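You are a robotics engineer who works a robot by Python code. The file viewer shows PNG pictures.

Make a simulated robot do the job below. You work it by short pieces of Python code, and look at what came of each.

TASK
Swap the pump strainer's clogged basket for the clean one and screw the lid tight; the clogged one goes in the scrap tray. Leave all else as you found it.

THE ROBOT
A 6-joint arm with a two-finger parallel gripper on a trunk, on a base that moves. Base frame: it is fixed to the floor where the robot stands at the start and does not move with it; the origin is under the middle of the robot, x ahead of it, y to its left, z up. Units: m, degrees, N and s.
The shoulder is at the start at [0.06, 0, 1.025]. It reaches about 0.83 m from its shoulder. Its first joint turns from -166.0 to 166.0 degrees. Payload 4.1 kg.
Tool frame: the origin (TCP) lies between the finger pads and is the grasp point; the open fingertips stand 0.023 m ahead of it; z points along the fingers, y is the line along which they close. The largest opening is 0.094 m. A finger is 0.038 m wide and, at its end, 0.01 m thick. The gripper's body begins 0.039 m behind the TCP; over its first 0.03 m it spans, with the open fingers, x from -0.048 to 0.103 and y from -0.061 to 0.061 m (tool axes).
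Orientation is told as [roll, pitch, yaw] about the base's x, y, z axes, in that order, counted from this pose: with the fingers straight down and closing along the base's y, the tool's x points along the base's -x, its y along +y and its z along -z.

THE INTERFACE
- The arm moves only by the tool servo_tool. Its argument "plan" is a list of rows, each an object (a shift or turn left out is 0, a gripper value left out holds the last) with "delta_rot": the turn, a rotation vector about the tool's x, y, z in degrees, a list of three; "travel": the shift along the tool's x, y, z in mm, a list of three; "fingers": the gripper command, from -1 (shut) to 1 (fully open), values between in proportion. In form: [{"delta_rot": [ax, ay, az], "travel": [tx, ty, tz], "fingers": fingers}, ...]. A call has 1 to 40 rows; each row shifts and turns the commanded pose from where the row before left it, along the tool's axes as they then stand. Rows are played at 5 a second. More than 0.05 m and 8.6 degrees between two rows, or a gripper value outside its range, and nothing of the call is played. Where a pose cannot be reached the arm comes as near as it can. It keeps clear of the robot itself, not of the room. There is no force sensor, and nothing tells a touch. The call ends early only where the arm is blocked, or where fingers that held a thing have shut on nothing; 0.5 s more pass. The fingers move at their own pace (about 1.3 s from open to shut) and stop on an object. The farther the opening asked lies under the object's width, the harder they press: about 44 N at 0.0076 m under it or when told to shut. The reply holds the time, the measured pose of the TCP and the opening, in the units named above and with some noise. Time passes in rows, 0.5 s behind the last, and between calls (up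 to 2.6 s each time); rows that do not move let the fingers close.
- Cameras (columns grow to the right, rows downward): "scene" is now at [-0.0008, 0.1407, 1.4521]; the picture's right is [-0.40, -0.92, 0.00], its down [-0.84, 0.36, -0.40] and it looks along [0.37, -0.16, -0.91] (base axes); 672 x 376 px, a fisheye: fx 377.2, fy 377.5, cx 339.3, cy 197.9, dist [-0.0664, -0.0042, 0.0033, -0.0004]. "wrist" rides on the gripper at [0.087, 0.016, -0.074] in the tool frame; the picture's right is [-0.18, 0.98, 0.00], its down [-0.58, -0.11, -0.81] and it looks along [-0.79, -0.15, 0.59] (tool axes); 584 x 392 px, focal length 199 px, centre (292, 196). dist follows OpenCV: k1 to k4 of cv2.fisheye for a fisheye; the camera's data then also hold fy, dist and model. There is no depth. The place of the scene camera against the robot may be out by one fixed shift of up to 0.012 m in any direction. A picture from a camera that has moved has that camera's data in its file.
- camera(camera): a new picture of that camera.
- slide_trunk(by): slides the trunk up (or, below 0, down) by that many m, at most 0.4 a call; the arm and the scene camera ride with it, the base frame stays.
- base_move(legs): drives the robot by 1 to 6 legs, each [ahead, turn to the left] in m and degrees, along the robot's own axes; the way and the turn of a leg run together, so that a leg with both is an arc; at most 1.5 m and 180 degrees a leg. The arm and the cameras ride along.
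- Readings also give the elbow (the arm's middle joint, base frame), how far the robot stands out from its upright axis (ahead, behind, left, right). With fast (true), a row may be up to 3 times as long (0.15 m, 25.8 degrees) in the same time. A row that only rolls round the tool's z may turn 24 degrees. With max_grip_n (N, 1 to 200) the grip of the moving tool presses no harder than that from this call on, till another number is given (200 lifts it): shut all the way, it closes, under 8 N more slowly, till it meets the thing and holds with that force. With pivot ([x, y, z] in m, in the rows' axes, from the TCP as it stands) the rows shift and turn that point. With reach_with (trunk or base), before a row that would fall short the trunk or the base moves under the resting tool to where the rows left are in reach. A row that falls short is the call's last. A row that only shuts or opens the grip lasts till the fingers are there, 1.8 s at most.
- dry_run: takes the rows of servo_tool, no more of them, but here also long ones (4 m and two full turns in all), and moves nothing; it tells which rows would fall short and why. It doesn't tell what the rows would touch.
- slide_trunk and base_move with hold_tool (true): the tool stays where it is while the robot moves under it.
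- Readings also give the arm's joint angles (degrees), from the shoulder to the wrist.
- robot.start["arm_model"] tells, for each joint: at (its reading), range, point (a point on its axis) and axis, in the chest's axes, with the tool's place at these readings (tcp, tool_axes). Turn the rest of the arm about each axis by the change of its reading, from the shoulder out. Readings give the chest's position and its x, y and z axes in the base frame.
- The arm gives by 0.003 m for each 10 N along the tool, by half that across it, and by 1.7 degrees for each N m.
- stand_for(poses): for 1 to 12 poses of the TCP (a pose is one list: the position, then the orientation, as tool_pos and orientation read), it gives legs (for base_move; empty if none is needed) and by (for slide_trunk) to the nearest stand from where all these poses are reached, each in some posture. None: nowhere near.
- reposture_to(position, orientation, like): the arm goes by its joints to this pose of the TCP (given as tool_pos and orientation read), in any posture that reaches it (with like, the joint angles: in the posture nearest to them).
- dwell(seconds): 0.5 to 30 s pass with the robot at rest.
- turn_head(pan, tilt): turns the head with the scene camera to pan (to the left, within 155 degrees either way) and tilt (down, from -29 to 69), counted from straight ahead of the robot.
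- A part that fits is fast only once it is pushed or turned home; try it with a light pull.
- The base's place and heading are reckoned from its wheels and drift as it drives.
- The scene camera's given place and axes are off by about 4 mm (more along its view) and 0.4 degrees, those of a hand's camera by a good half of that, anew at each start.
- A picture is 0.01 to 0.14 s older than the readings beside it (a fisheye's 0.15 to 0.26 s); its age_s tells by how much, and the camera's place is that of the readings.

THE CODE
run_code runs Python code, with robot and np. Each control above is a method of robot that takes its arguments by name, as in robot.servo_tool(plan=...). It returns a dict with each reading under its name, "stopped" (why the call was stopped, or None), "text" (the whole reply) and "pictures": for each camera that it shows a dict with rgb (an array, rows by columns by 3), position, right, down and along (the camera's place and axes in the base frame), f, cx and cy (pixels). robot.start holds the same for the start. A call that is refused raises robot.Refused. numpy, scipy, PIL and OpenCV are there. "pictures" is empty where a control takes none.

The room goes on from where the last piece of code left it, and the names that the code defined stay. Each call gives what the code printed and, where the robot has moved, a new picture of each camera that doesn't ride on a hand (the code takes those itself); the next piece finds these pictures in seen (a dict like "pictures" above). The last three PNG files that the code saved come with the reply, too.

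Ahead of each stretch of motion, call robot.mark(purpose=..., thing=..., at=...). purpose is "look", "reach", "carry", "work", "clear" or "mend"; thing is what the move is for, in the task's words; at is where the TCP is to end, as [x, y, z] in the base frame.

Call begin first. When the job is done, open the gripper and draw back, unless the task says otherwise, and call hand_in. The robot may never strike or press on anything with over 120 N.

Request:
begin()

```text
The code runs in /workdir/runs/start0.
time: 0.0
tool_pos: [0.314, -0.271, 1.0978]
orientation: [-0.1, -0.1, 0.1]
gripper_width: 0.0942
joint angles: [46.9, 0.5, 0.0, 106.2, 0.0, 73.2, -46.9]
elbow: [0.0866, -0.0307, 1.3361]
trunk travel left (down, up): [-0.455, 0.135]
robot x, y, heading: [-0.0037, -0.0033, -0.1]
stands out: [0.367, 0.255, 0.271, 0.333]
chest position: [0.0003, -0.0006, 1.0236]
chest axes: [[1.0, 0.0, 0.0], [0.0, 1.0, 0.0], [0.0, 0.0, 1.0]]
head pan, tilt: [-23.4, 66.2]
at 0 s; pictures: scene
```

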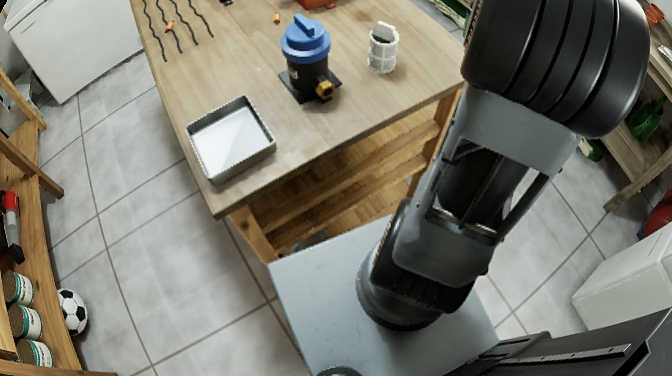

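```python
import pprint
from PIL import Image
s=robot.start
for k,v in s.items():
    if k!='pictures': print(k, ':', v)
for k,v in s['pictures'].items():
    print(k,{a:b for a,b in v.items() if a!='rgb'})
r=robot.camera(camera='scene'); p=r['pictures']['scene']
Image.fromarray(p['rgb']).resize((672*2,376*2),Image.LANCZOS).save('scene.png')
Image.fromarray(p['rgb'][0:130,250:430]).resize((180*6,130*6),Image.LANCZOS).save('zoom.png')
r=robot.camera(camera='wrist'); w=r['pictures']['wrist']
print(r['text'])
print({a:b for a,b in w.items() if a!='rgb'})
Image.fromarray(w['rgb']).resize((584*2,392*2),Image.LANCZOS).save('wrist.png')
```

```text
stopped : None
text : time: 0.0
tool_pos: [0.314, -0.271, 1.0978]
orientation: [-0.1, -0.1, 0.1]
gripper_width: 0.0942
joint angles: [46.9, 0.5, 0.0, 106.2, 0.0, 73.2, -46.9]
elbow: [0.0866, -0.0307, 1.3361]
trunk travel left (down, up): [-0.455, 0.135]
robot x, y, heading: [-0.0037, -0.0033, -0.1]
stands out: [0.367, 0.255, 0.271, 0.333]
chest position: [0.0003, -0.0006, 1.0236]
chest axes: [[1.0, 0.0, 0.0], [0.0, 1.0, 0.0], [0.0, 0.0, 1.0]]
head pan, tilt: [-23.4, 66.2]
time : 0.0
tool_pos : [0.314, -0.271, 1.0978]
orientation : [-0.1, -0.1, 0.1]
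gripper_width : 0.0942
joint angles : [46.9, 0.5, 0.0, 106.2, 0.0, 73.2, -46.9]
elbow : [0.0866, -0.0307, 1.3361]
trunk travel left (down, up) : [-0.455, 0.135]
robot x, y, heading : [-0.0037, -0.0033, -0.1]
stands out : [0.367, 0.255, 0.271, 0.333]
chest position : [0.0003, -0.0006, 1.0236]
chest axes : [[1.0, 0.0, 0.0], [0.0, 1.0, 0.0], [0.0, 0.0, 1.0]]
head pan, tilt : [-23.4, 66.2]
arm_model : {'at': [46.94, 0.52, 0.0, 106.24, 0.0, 73.24, -46.93], 'range': [[-164.0, 164.0], [-84.0, 118.0], [0.0, 0.0], [2.0, 147.0], [-164.0, 164.0], [-115.0, 115.0], [-172.0, 172.0]], 'point': [[0.06, 0.0, -0.1608], [0.06, 0.0, 0.0001], [0.0606, -0.0006, 0.0937], [0.0867, -0.0285, 0.3119], [0.1643, -0.1116, 0.3155], [0.314, -0.2718, 0.2495], [0.314, -0.2718, 0.1795]], 'axis': [[0.0, 0.0, -1.0], [0.7306, 0.6828, 0.0], [0.0, 0.0, 0.0], [0.7306, 0.6828, 0.0], [0.6538, -0.6996, -0.2883], [0.7306, 0.6828, -0.0001], [0.0, -0.0001, -1.0]], 'slides': [False, False, False, False, False, False, False], 'tcp': [0.314, -0.2718, 0.0725], 'tool_axes': [[-1.0, 0.0, 0.0], [0.0, 1.0, -0.0001], [0.0, -0.0001, -1.0]]}
scene {'position': array([-8.0000e-04,  1.4070e-01,  1.4521e+00]), 'right': array([-0.3978, -0.9175,  0.    ]), 'down': array([-0.8394,  0.3639, -0.4038]), 'along': array([ 0.3705, -0.1606, -0.9149]), 'f': 377.2, 'cx': 339.3, 'cy': 197.9, 'fy': 377.5, 'dist': array([-0.0664, -0.0042,  0.0033, -0.0004]), 'model': 'fisheye', 'age_s': 0.238}
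wrist {'position': array([ 0.2256, -0.2548,  1.1724]), 'right': array([ 1.830e-01,  9.831e-01, -9.000e-04]), 'down': array([ 0.5824, -0.1077,  0.8057]), 'along': array([ 0.792 , -0.148 , -0.5923]), 'f': 199.1, 'cx': 292.0, 'cy': 196.0, 'age_s': 0.095}
taken
{'position': array([ 0.2256, -0.2548,  1.1724]), 'right': array([ 1.830e-01,  9.831e-01, -9.000e-04]), 'down': array([ 0.5824, -0.1077,  0.8057]), 'along': array([ 0.792 , -0.148 , -0.5923]), 'f': 199.1, 'cx': 292.0, 'cy': 196.0, 'age_s': 0.095}
at 0 s; pictures: scene.png, zoom.png, wrist.png
```

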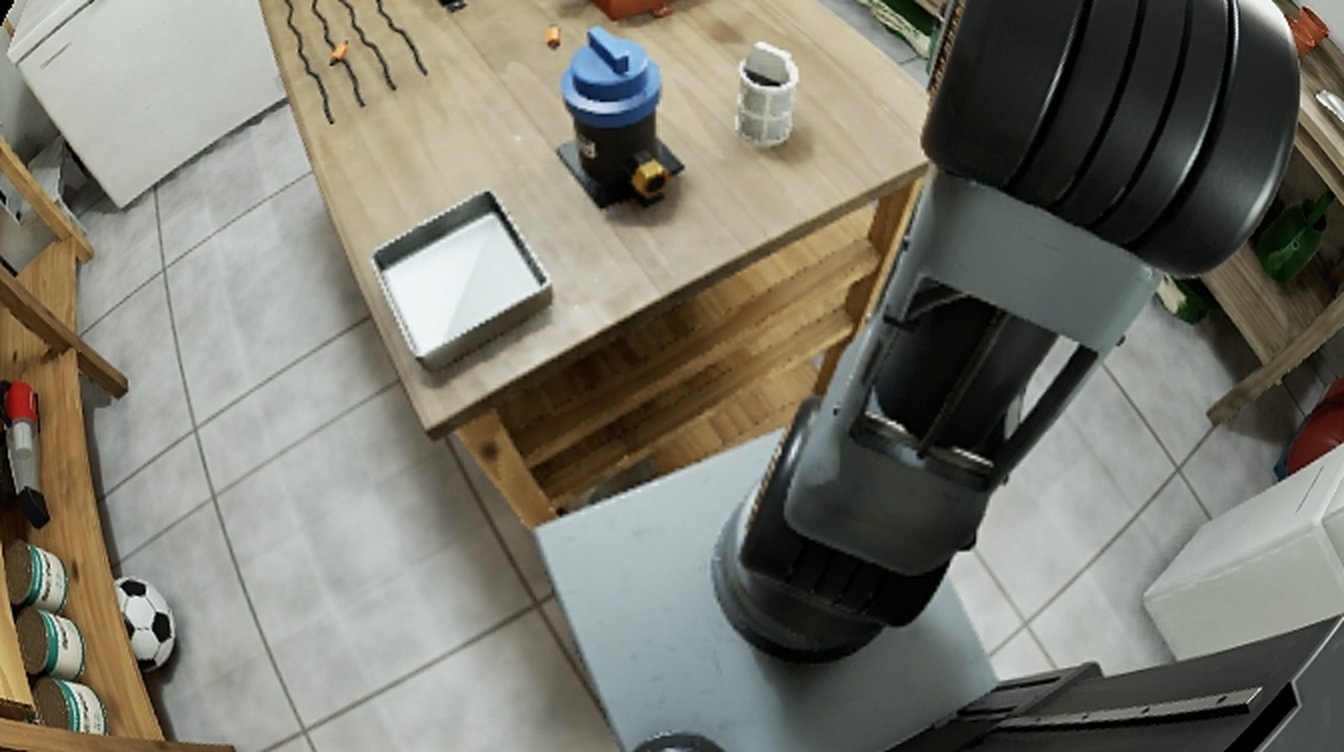

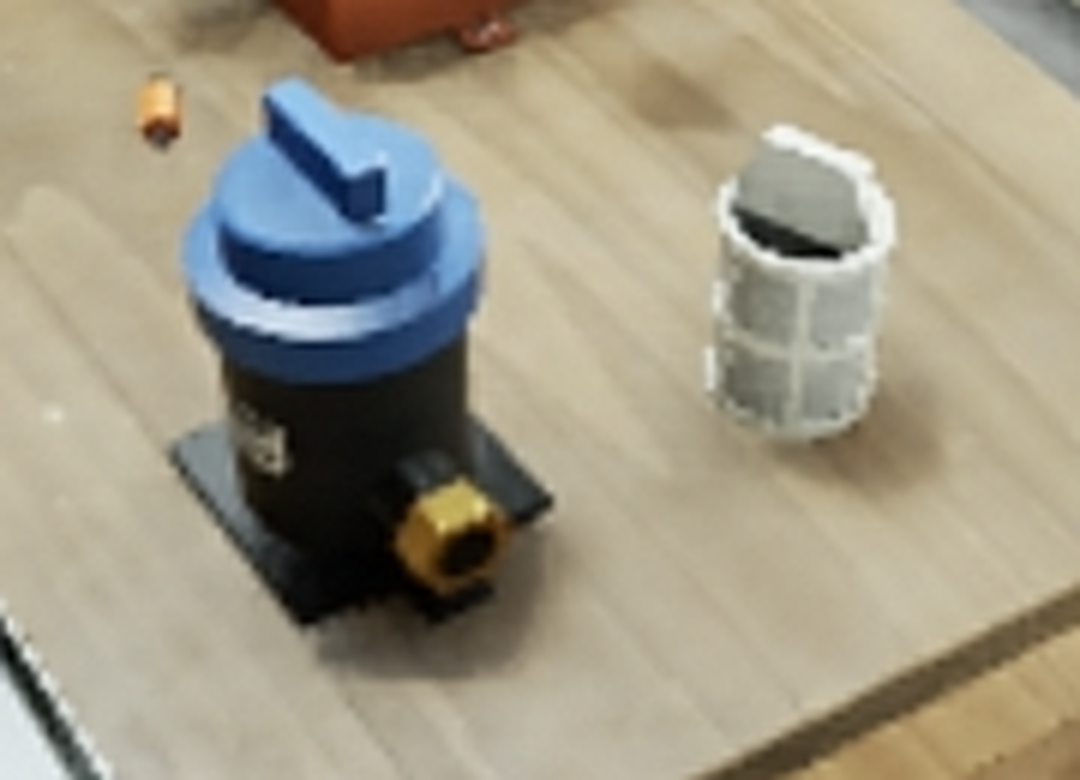

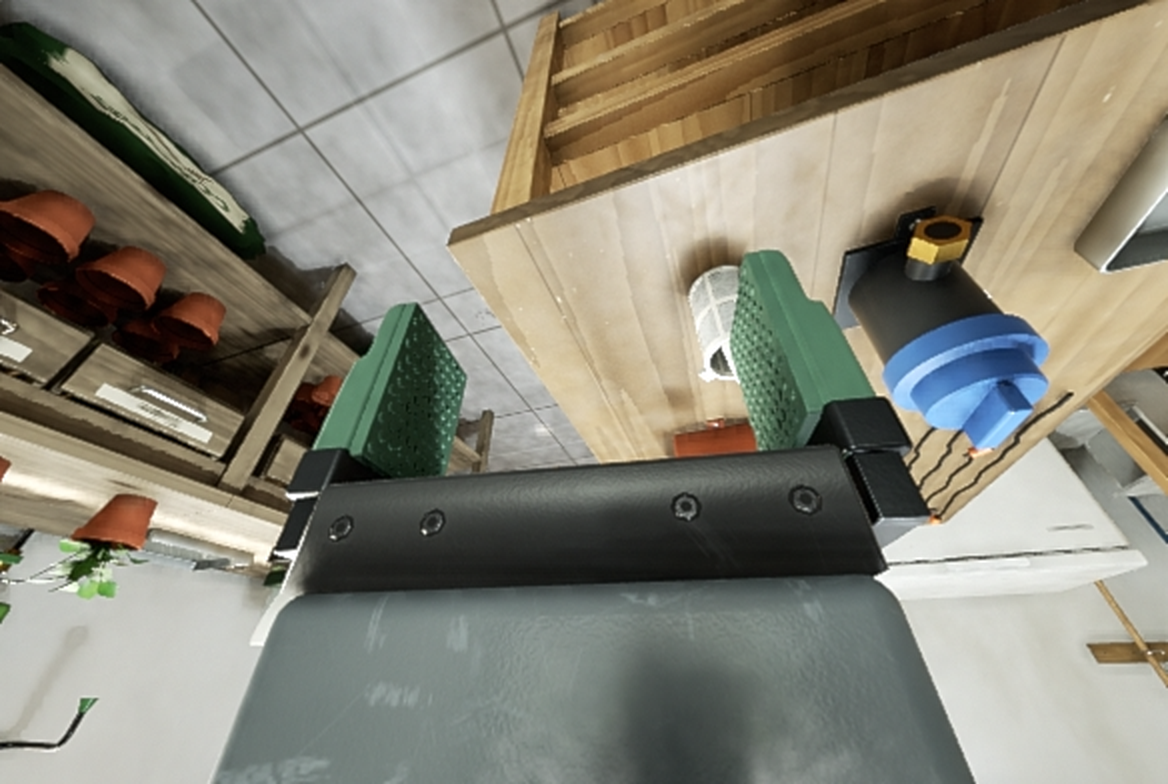

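```python
import cv2
from scipy.spatial.transform import Rotation as Rot
from PIL import ImageDraw
def ray(p,u,v):
    if p.get('model')=='fisheye':
        K=np.array([[p['f'],0,p['cx']],[0,p['fy'],p['cy']],[0,0,1]])
        xy=cv2.fisheye.undistortPoints(np.array([[[u,v]]],float),K,np.array(p['dist'],float))[0,0]
    else:
        xy=[(u-p['cx'])/p['f'],(v-p['cy'])/p['f']]
    d=xy[0]*np.array(p['right'])+xy[1]*np.array(p['down'])+np.array(p['along'])
    return np.array(p['position']),d/np.linalg.norm(d)
def proj(p,X):
    X=np.atleast_2d(X)-np.array(p['position'])
    c=np.stack([X@p['right'],X@p['down'],X@p['along']],1)
    if p.get('model')=='fisheye':
        r=np.hypot(c[:,0],c[:,1]);th=np.arctan2(r,c[:,2]);k=p['dist']
        td=th*(1+k[0]*th**2+k[1]*th**4+k[2]*th**6+k[3]*th**8)
        return np.stack([p['cx']+p['f']*td*c[:,0]/r,p['cy']+p['fy']*td*c[:,1]/r],1)
    return np.stack([p['cx']+p['f']*c[:,0]/c[:,2],p['cy']+p['f']*c[:,1]/c[:,2]],1)
def onz(p,u,v,z):
    o,d=ray(p,u,v);return o+d*(z-o[2])/d[2]
def tri(*obs):
    A=np.zeros((3,3));b=np.zeros(3);R=[]
    for p,u,v in obs:
        o,d=ray(p,u,v);M=np.eye(3)-np.outer(d,d);A+=M;b+=M@o;R.append((M,o))
    X=np.linalg.solve(A,b)
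    return X.round(4),[round(float(np.linalg.norm(M@(X-o))),4) for M,o in R]
def crop(p,box,k,name,curves=(),grid=True,gamma=1.0):
    x0,y0,x1,y1=box
    a=p['rgb']
    if gamma!=1: a=(255*(a/255.)**gamma).astype(np.uint8)
    im=Image.fromarray(a).crop(box).resize(((x1-x0)*k,(y1-y0)*k),Image.BICUBIC)
    d=ImageDraw.Draw(im)
    if grid:
        st=10 if k>=5 else 20 if k>=3 else 50
        for x in range(-(-x0//st)*st,x1,st):
            X=(x-x0+.5)*k; d.line([(X,0),(X,8)],fill=(255,255,0)); d.text((X+2,8),str(x),fill=(255,0,0))
        for y in range(-(-y0//st)*st,y1,st):
            Y=(y-y0+.5)*k; d.line([(0,Y),(8,Y)],fill=(255,255,0)); d.text((10,Y-5),str(y),fill=(255,0,0))
    for C in curves:
        uv=proj(p,C)
        for u,v in uv:
            X=(u-x0+.5)*k;Y=(v-y0+.5)*k
            d.ellipse([X-1,Y-1,X+1,Y+1],fill=(255,0,0))
    im.save(name)
def circ(c,r,z=None,n=72):
    a=np.linspace(0,2*np.pi,n,endpoint=False)
    return np.stack([c[0]+r*np.cos(a),c[1]+r*np.sin(a),np.full(n,c[2] if z is None else z)],1)
def snap(cam,n=4):
    ps=[robot.camera(camera=cam)['pictures'][cam] for i in range(n)]
    q=dict(ps[-1]);q['rgb']=np.mean([a['rgb'].astype(float) for a in ps],0).round().astype(np.uint8)
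    return q
S0=snap('scene',6);W0=snap('wrist',6)
crop(S0,(260,0,420,120),8,'a.png',gamma=0.7)
crop(W0,(400,80,560,240),6,'b.png',gamma=0.7)
print(tri((S0,462,84),(W0,224,122)))
```

```text
(array([ 0.6003, -0.5788,  0.5214]), [0.0, 0.0])
at 0 s; pictures: a.png, b.png
```

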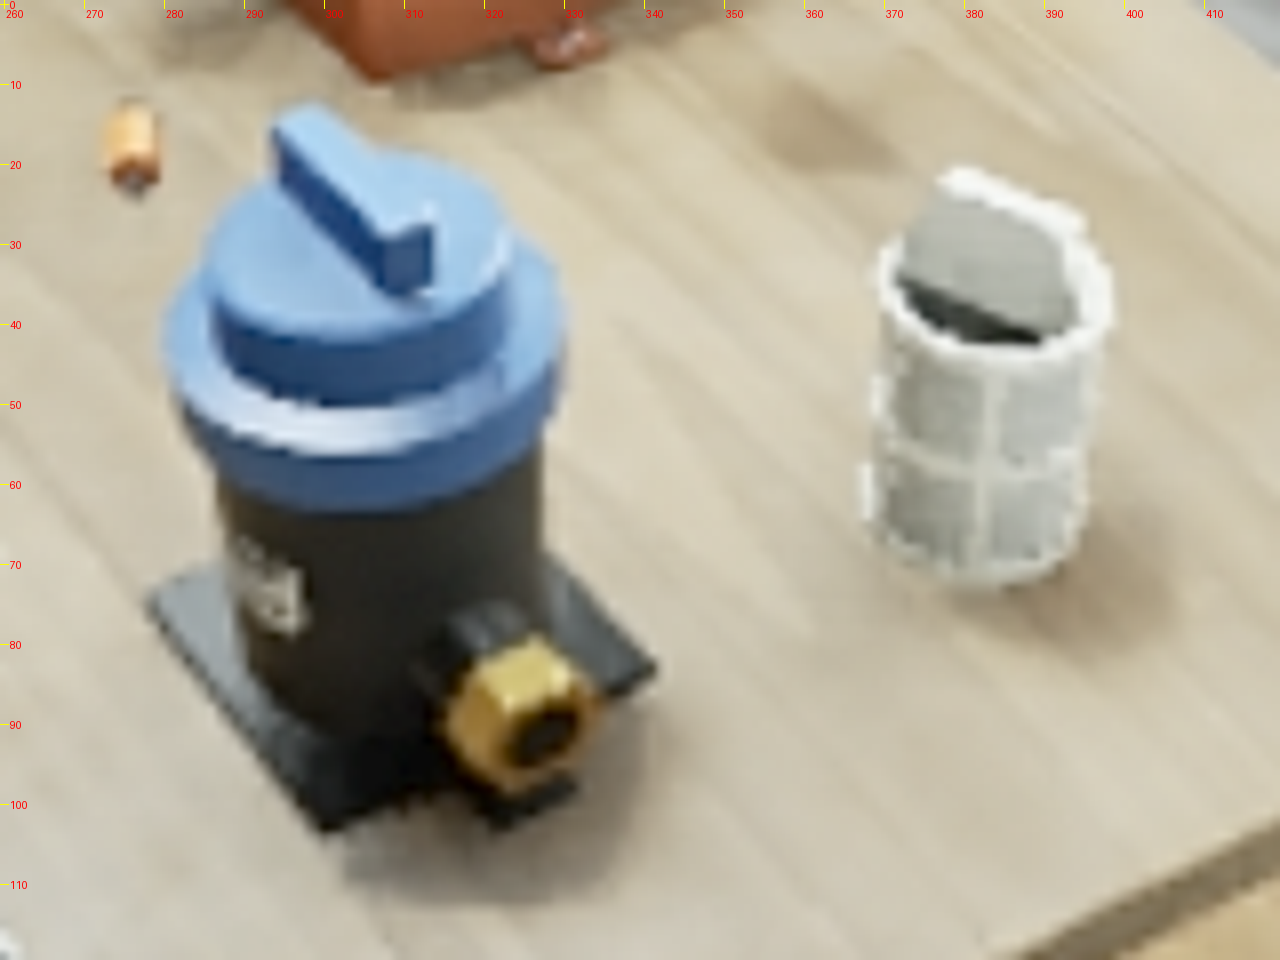

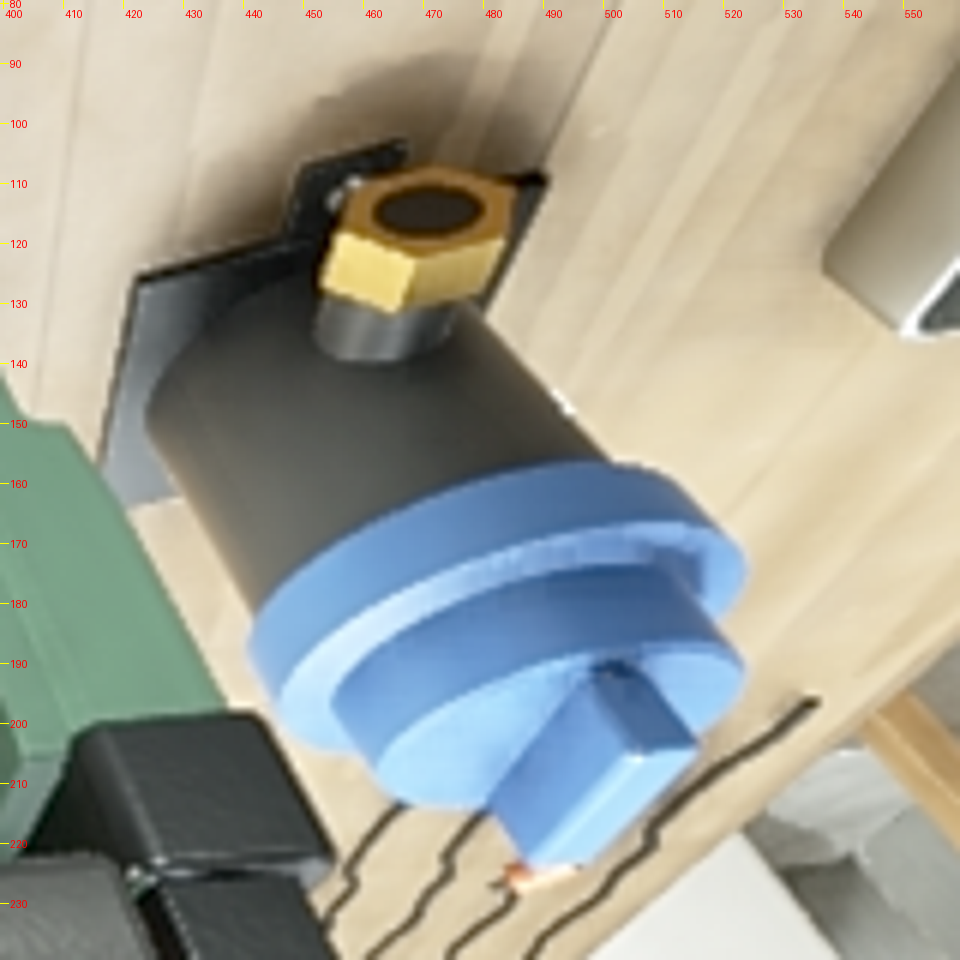

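```python
for n,a,b in [('plate -y',(341.3,82.5),(421.7,125.8)),('plate +y',(300,102),(490.5,109.5)),('hole',(327,90.3),(470.5,114.3)),
 ('bar near -y',(313,26.5),(504,205)),('bar near +y',(307,29),(515.5,203.5)),('bar far -y',(299,12),(487,224)),('bar far +y',(293,15),(497,223))]:
    print(n,tri((S0,*a),(W0,*b)))
crop(S0,(170,80,300,230),7,'a.png',gamma=0.8)
crop(W0,(320,110,400,210),8,'b.png',gamma=1)
```

```text
plate -y (array([ 0.4728, -0.0691,  0.8654]), [0.0001, 0.0001])
plate +y (array([0.4564, 0.0272, 0.8692]), [0.0008, 0.0008])
hole (array([ 0.4384, -0.0241,  0.8984]), [0.0001, 0.0001])
bar near -y (array([ 0.4888, -0.0217,  1.0265]), [0.0012, 0.0012])
bar near +y (array([ 0.4868, -0.0099,  1.0266]), [0.0014, 0.0014])
bar far -y (array([ 0.5412, -0.0142,  1.0272]), [0.0013, 0.0013])
bar far +y (array([ 0.5391, -0.0019,  1.0269]), [0.0022, 0.0022])
at 0 s; pictures: a.png, b.png
```

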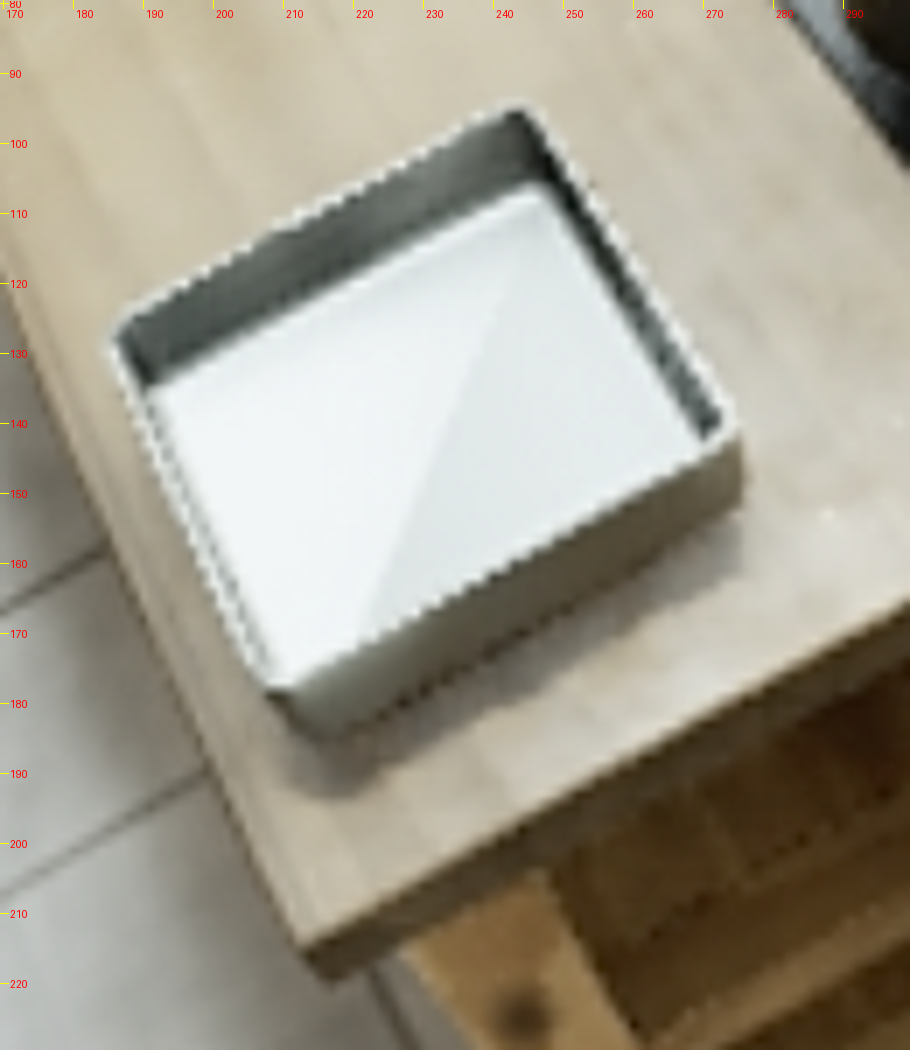

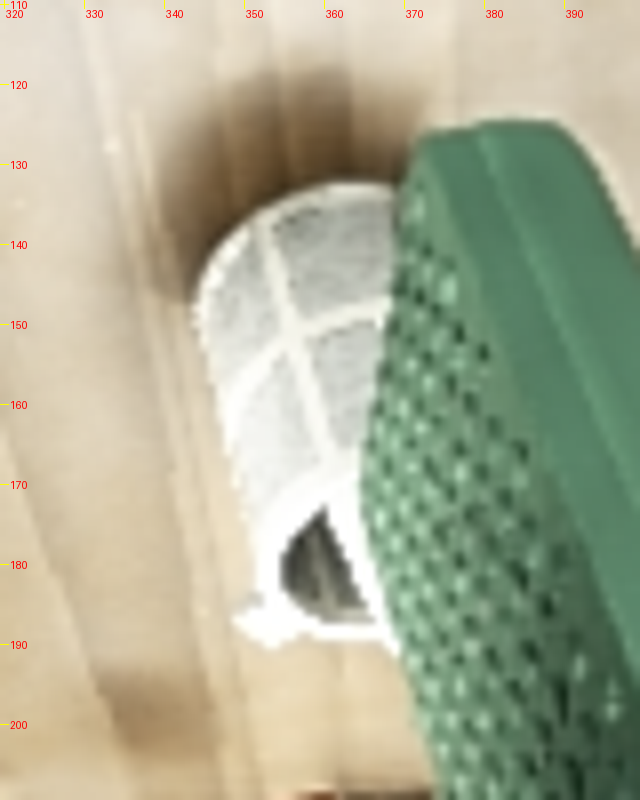

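```python
robot.mark(purpose='look',thing='pump strainer and table',at=[0.314,-0.271,1.098])
r=robot.turn_head(pan=-12,tilt=45);print(r['text'])
S1=snap('scene',8)
crop(S1,(0,0,672,376),2,'a.png')
print(proj(S1,[[0.514,-0.012,1.027]]))
crop(S1,(330,130,500,260),7,'b.png',gamma=0.9)
```

```text
time: 1.2
tool_pos: [0.314, -0.271, 1.0978]
orientation: [-0.1, -0.1, 0.1]
gripper_width: 0.0942
joint angles: [46.9, 0.5, 0.0, 106.2, 0.0, 73.2, -46.9]
elbow: [0.0866, -0.0307, 1.3361]
trunk travel left (down, up): [-0.455, 0.135]
robot x, y, heading: [-0.0037, -0.0033, -0.1]
stands out: [0.367, 0.255, 0.275, 0.333]
chest position: [0.0003, -0.0006, 1.0236]
chest axes: [[1.0, 0.0, 0.0], [0.0, 1.0, 0.0], [0.0, 0.0, 1.0]]
head pan, tilt: [-12.0, 45.0]
[[369.98089421 176.61507895]]
at 1 s; pictures: scene, a.png, b.png
```

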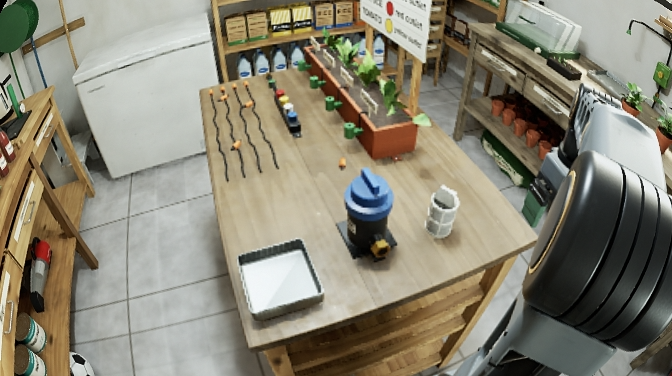

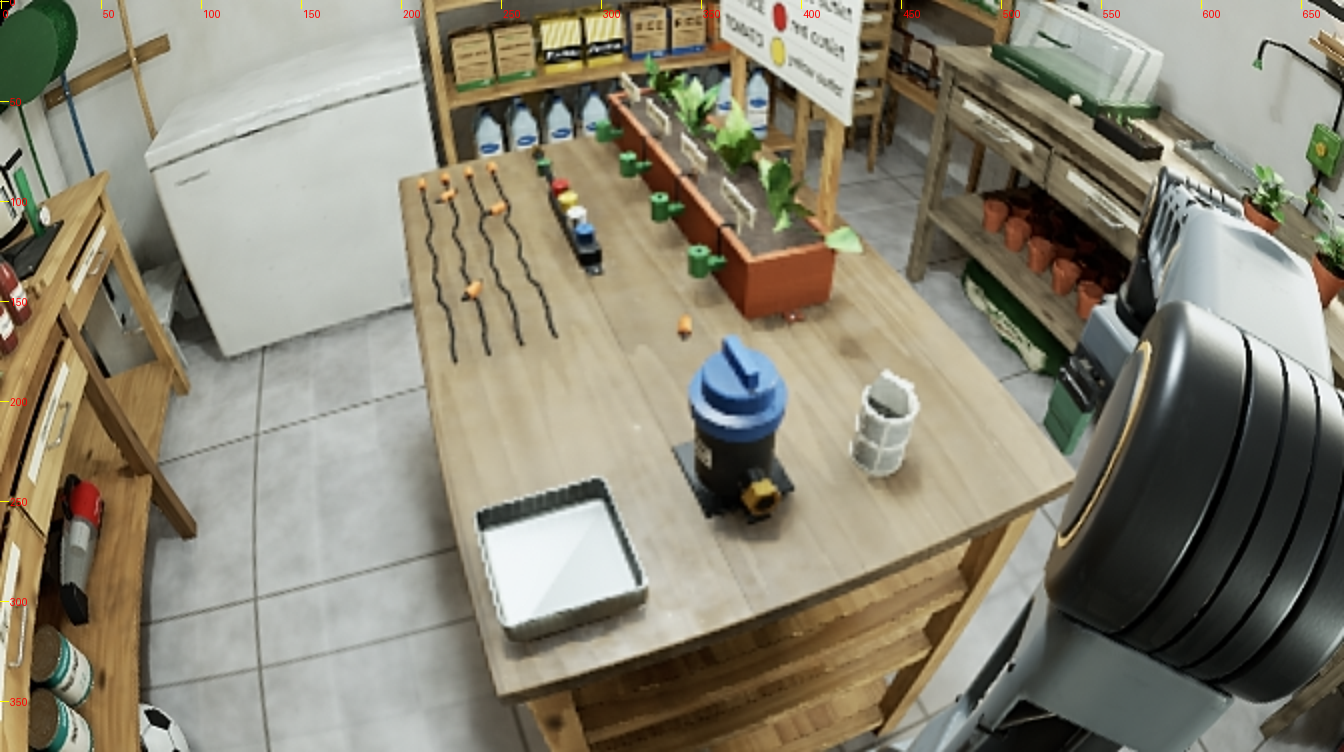

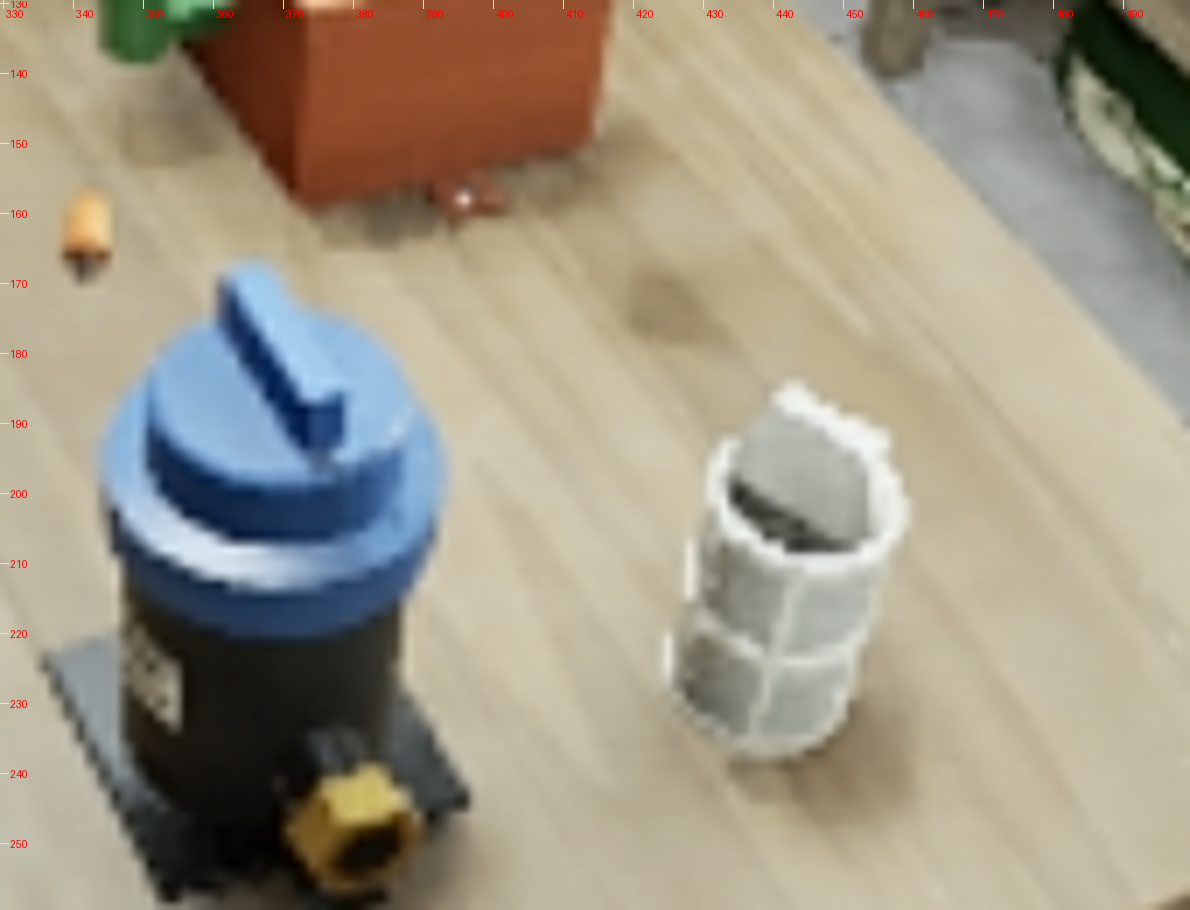

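```python
from scipy.optimize import least_squares
def fitcirc(obs,c0,r0,fixz=None,fixr=None):
    def unpack(x):
        return np.array([x[0],x[1],x[2] if fixz is None else fixz]),(x[3] if fixr is None else fixr)
    def res(x):
        c,r=unpack(x);out=[]
        C=circ(c,r,n=1440)
        for p,pts in obs:
            uv=proj(p,C)
            for q in pts:
                d=uv-np.array(q);i=np.argmin((d**2).sum(1))
                t=uv[(i+1)%len(uv)]-uv[i-1];t/=np.linalg.norm(t)
                out.append(d[i,0]*t[1]-d[i,1]*t[0])
        return out
    s=least_squares(res,[*c0,r0],x_scale=0.001,diff_step=None)
    c,r=unpack(s.x)
    return c.round(4),round(r,4),round(float(np.sqrt(np.mean(s.fun**2))),2)
def px(box,k,pts): return [(box[0]+x/k-.5,box[1]+y/k-.5) for x,y in pts]
bw=(400,80);b0=(260,0);b1=(330,130)
print('dome top',fitcirc([(W0,px(bw,6,[(378,770),(420,718),(500,675),(580,650),(660,640),(720,648),(744,675),(730,715),(440,806),(395,795)])),
 (S1,px(b1,7,[(148,400),(170,452),(220,480),(280,487),(370,468),(405,430),(400,370),(360,322),(190,335)])),
 (S0,px(b0,8,[(203,265),(240,320),(320,340),(420,326),(490,280),(508,235),(470,170),(240,195)]))],[0.514,-0.012,1.008],0.035))
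print('skirt top',fitcirc([(W0,px(bw,6,[(280,705),(320,645),(420,578),(540,535),(650,521),(720,535),(746,570),(320,746)])),
 (S1,px(b1,7,[(102,465),(130,535),(200,580),(280,591),(370,570),(445,480),(430,410),(125,400)])),
 (S0,px(b0,8,[(164,340),(200,415),(280,448),(360,453),(480,420),(565,320),(540,255)]))],[0.514,-0.012,0.99],0.046))
print('skirt bot',fitcirc([(W0,px(bw,6,[(255,615),(320,550),(420,497),(540,464),(610,462),(660,475)])),
 (S1,px(b1,7,[(140,590),(200,625),(280,637),(350,620),(410,580)])),
 (S0,px(b0,8,[(225,480),(280,505),(360,512),(460,493),(530,448)]))],[0.514,-0.012,0.97],0.046))
print('basket rim',fitcirc([(W0,px((320,110),8,[(256,570),(270,520),(300,487),(340,470),(340,638)])),
 (S1,px(b1,7,[(707,485),(725,530),(770,560),(830,570),(885,550),(908,510),(722,448)])),
 (S0,px(b0,8,[(875,280),(900,330),(960,360),(1020,367),(1080,345),(1112,295),(892,243)]))],[0.51,-0.16,0.94],0.028))
print('basket bot',fitcirc([(W0,px((320,110),8,[(194,310),(210,260),(250,215),(300,192),(360,183)])),
 (S1,px(b1,7,[(672,700),(710,742),(770,758),(825,745),(850,715)])),
 (S0,px(b0,8,[(870,530),(920,572),(985,586),(1050,570),(1082,535)]))],[0.51,-0.16,0.86],0.028))
print('tray',tri((S0,275,141),(W0,550,135)),tri((S0,275.5,152),(W0,536,123.5)))
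for q in [(185,127),(243.5,93.5),(275,141),(208.5,179)]: print(onz(S0,*q,0.895))
print('table',onz(S1,249,347,0.862),onz(S1,537,239,0.862),onz(S1,199,90,0.862))
print('dripper',onz(S1,341,166,0.862),'planter',onz(S1,373,159,0.862),onz(S1,414,150,0.862),'tube',onz(S1,278,168,0.862))
```

```text
dome top (array([ 0.5128, -0.0119,  1.0053]), np.float64(0.0351), 0.81)
skirt top (array([ 0.5133, -0.0117,  0.9802]), np.float64(0.047), 0.74)
skirt bot (array([ 0.5147, -0.0112,  0.9581]), np.float64(0.0458), 0.77)
basket rim (array([ 0.4964, -0.1719,  0.9485]), np.float64(0.0305), 0.55)
basket bot (array([ 0.4943, -0.1719,  0.8691]), np.float64(0.0313), 0.48)
tray (array([0.4299, 0.0917, 0.8994]), [0.0525, 0.0525]) (array([0.4307, 0.0969, 0.8666]), [0.0551, 0.0551])
[0.48125008 0.25740473 0.895     ]
[0.5056575  0.12661631 0.895     ]
[0.37091277 0.1035372  0.895     ]
[0.34827269 0.23739883 0.895     ]
table [0.30104217 0.253764   0.862     ] [ 0.4042719  -0.40588053  0.862     ] [1.29618388 0.41242884 0.862     ]
dripper [ 0.74463417 -0.00853742  0.862     ] planter [ 0.75544098 -0.09623082  0.862     ] [ 0.77170463 -0.21799593  0.862     ] tube [0.77155227 0.15028939 0.862     ]
at 1 s; pictures: none, as the robot has not moved
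```

```python
R0=np.diag([-1.,1,-1])
def RM(o): return Rot.from_euler('xyz',o,degrees=True).as_matrix()@R0
st={'pos':np.array(robot.start['tool_pos'],float),'ori':np.array(robot.start['orientation'],float)}  # commanded pose
def rows_from(poses,fing=None,p0=None,o0=None):
    p=np.array(st['pos'] if p0 is None else p0,float);R=RM(st['ori'] if o0 is None else o0);rows=[]
    for i,(q,o) in enumerate(poses):
        R2=RM(o)
        row={'travel':(R.T@(np.array(q)-p)*1000).round(3).tolist(),'delta_rot':Rot.from_matrix(R.T@R2).as_rotvec(degrees=True).round(4).tolist()}
        if fing is not None:
            f=fing[i] if isinstance(fing,(list,np.ndarray)) else fing
            if f is not None: row['fingers']=float(f)
        rows.append(row);p=np.array(q,float);R=R2
    return rows
def path(pts,ori,step=0.04,rot=8.3,rnd=0.03,turn=(0,1),nmin=2):
    P=[st['pos'].copy()]+[np.array(q,float) for q in pts]
    D=[P[0]]
    for i in range(1,len(P)-1):
        a,b,c=P[i-1],P[i],P[i+1];la=np.linalg.norm(a-b);lc=np.linalg.norm(c-b)
        A=b+(a-b)/la*min(rnd,la/2);C=b+(c-b)/lc*min(rnd,lc/2)
        for t in np.linspace(0,1,15): D.append((1-t)**2*A+2*t*(1-t)*b+t*t*C)
    D.append(P[-1]);D=np.array(D)
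    s=np.r_[0,np.cumsum(np.linalg.norm(np.diff(D,axis=0),axis=1)+1e-12)];L=s[-1]
    o0=st['ori'].copy();o1=np.array(ori,float)
    u=np.linspace(0,1,2001)
    w=np.clip((u-turn[0])/(turn[1]-turn[0]),0,1)
    cost=np.r_[0,np.cumsum(np.maximum(np.diff(u)*L/step,np.diff(w)*np.linalg.norm(o1-o0)/rot))]
    n=nmin
    while True:
        v=np.ones(n)
        for k,e in enumerate([0.4,0.75]):
            if k<n: v[k]=min(v[k],e);v[-1-k]=min(v[-1-k],e)
        if v.sum()>=cost[-1]:break
        n+=1
    uu=np.interp(np.cumsum(v)/v.sum()*cost[-1],cost,u)
    return [(np.array([np.interp(a*L,s,D[:,k]) for k in range(3)]),o0+(o1-o0)*np.interp(a,u,w)) for a in uu]
def play(poses,fing=None,**kw):
    r=robot.servo_tool(plan=rows_from(poses,fing),**kw)
    st['pos']=np.array(poses[-1][0],float);st['ori']=np.array(poses[-1][1],float);st['last']=r
    print('rows',len(poses),'stopped',r['stopped'],'| cmd',st['pos'].round(4),st['ori'].round(1),'| meas',r['tool_pos'],r['orientation'],'w',r['gripper_width'],'j',r['joint angles'],'t',r['time'],'chest',r['chest position'])
    if r['stopped']: print(r['text'])
    return r
def F(w): return 2*w/0.094-1
P=path([[0.513,-0.012,1.07]],[0,0,-171])
print(robot.dry_run(plan=rows_from(P+[([0.513,-0.012,1.03],[0,0,-171])]))['text'])
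```

```text
every row is in reach
at 1 s; pictures: scene
```

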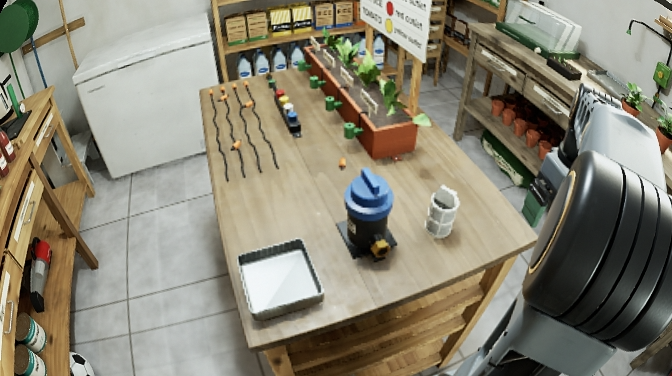

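```python
robot.mark(purpose='reach',thing='strainer lid',at=[0.513,-0.012,1.031])
r=play(P,F(0.05))
W1=snap('wrist',6);S2=snap('scene',6)
print({a:b for a,b in W1.items() if a!='rgb'})
crop(W1,(0,0,584,392),2,'a.png',curves=[circ([0.5128,-0.0119,1.0053],0.0351),circ([0.5133,-0.0117,0.9802],0.047),circ([0.4964,-0.1719,0.9485],0.0305)])
crop(S2,(270,80,500,280),5,'b.png')
```

```text
rows 23 stopped None | cmd [ 0.513 -0.012  1.07 ] [   0.    0. -171.] | meas [0.514, -0.0128, 1.069] [0.0, 0.1, -171.3] w 0.0498 j [1.7, 16.1, 0.0, 91.7, 0.1, 72.1, 169.6] t 6.4 chest [0.0001, -0.0006, 1.0237]
{'position': array([ 0.6012, -0.0155,  1.1452]), 'right': array([-0.0342, -0.9995, -0.0013]), 'down': array([-0.5926,  0.0193,  0.8053]), 'along': array([-0.8047,  0.0283, -0.5929]), 'f': 199.1, 'cx': 292.0, 'cy': 196.0, 'age_s': 0.097}
at 6 s; pictures: scene, a.png, b.png
```

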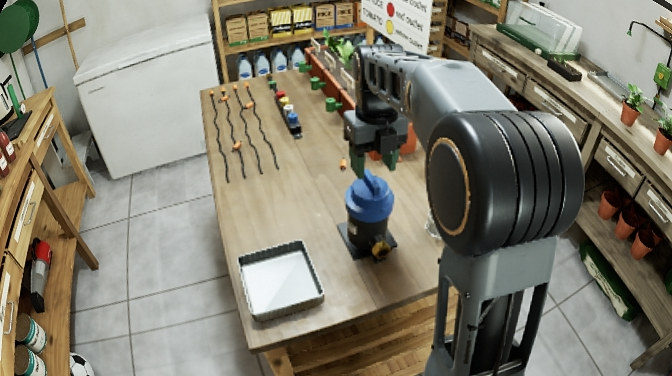

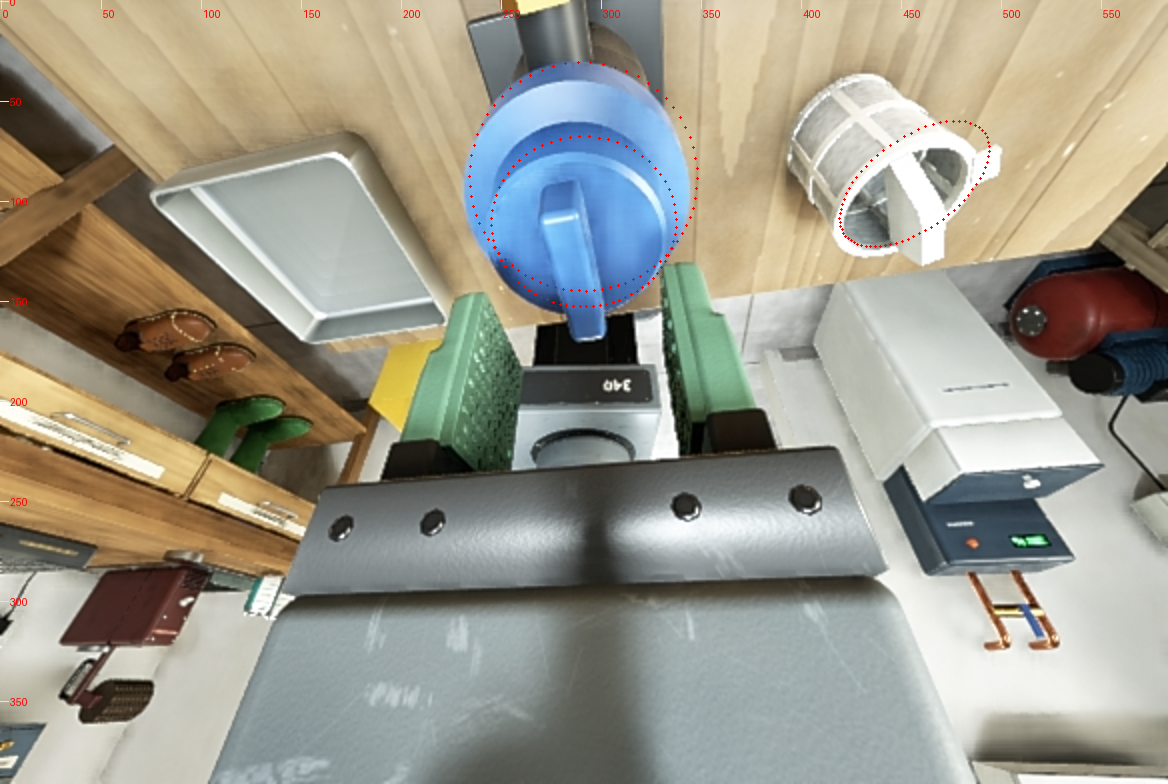

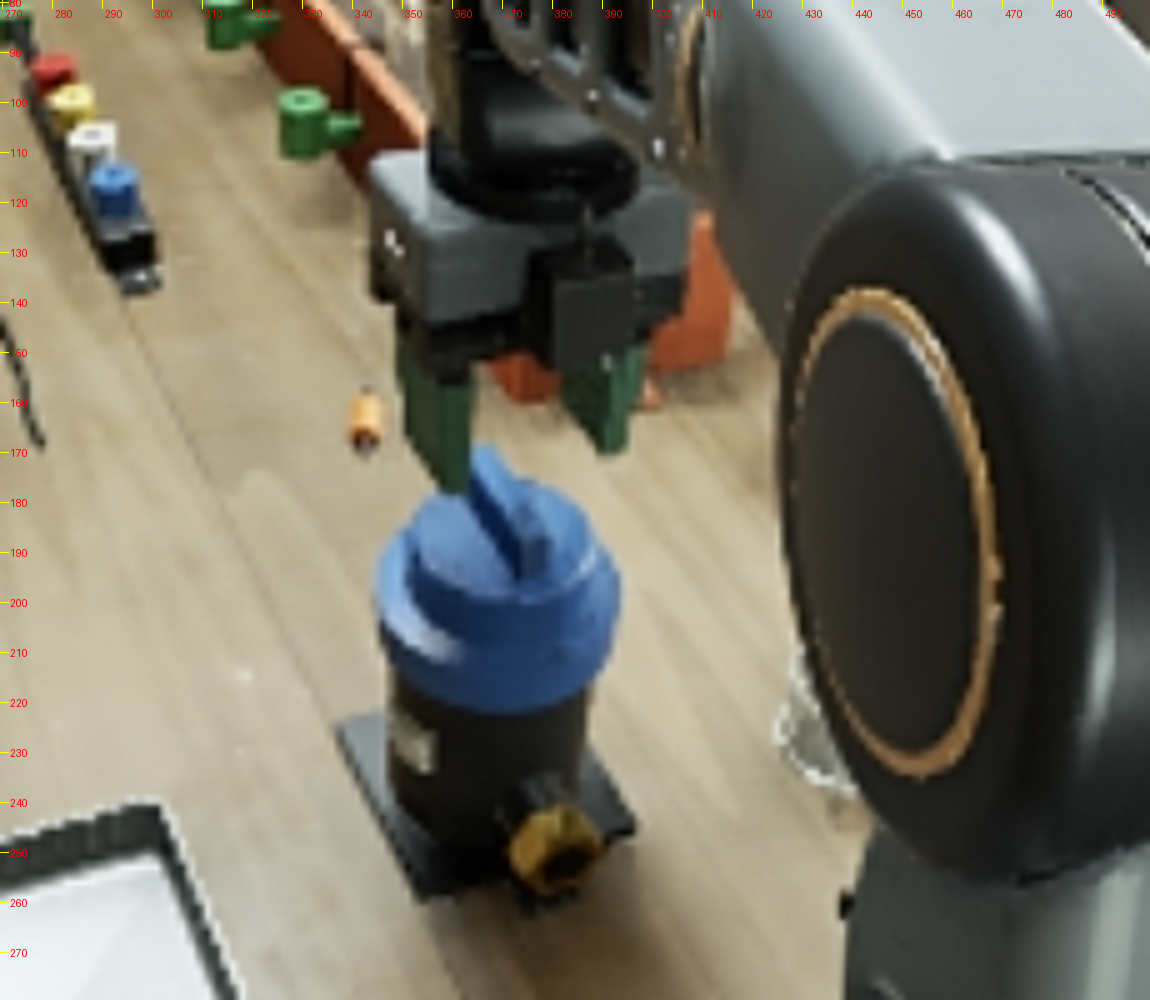

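```python
crop(W1,(210,10,380,190),6,'a.png',gamma=1.3)
crop(W1,(385,25,515,145),8,'b.png',gamma=2)
```

```text
at 6 s; pictures: a.png, b.png
```

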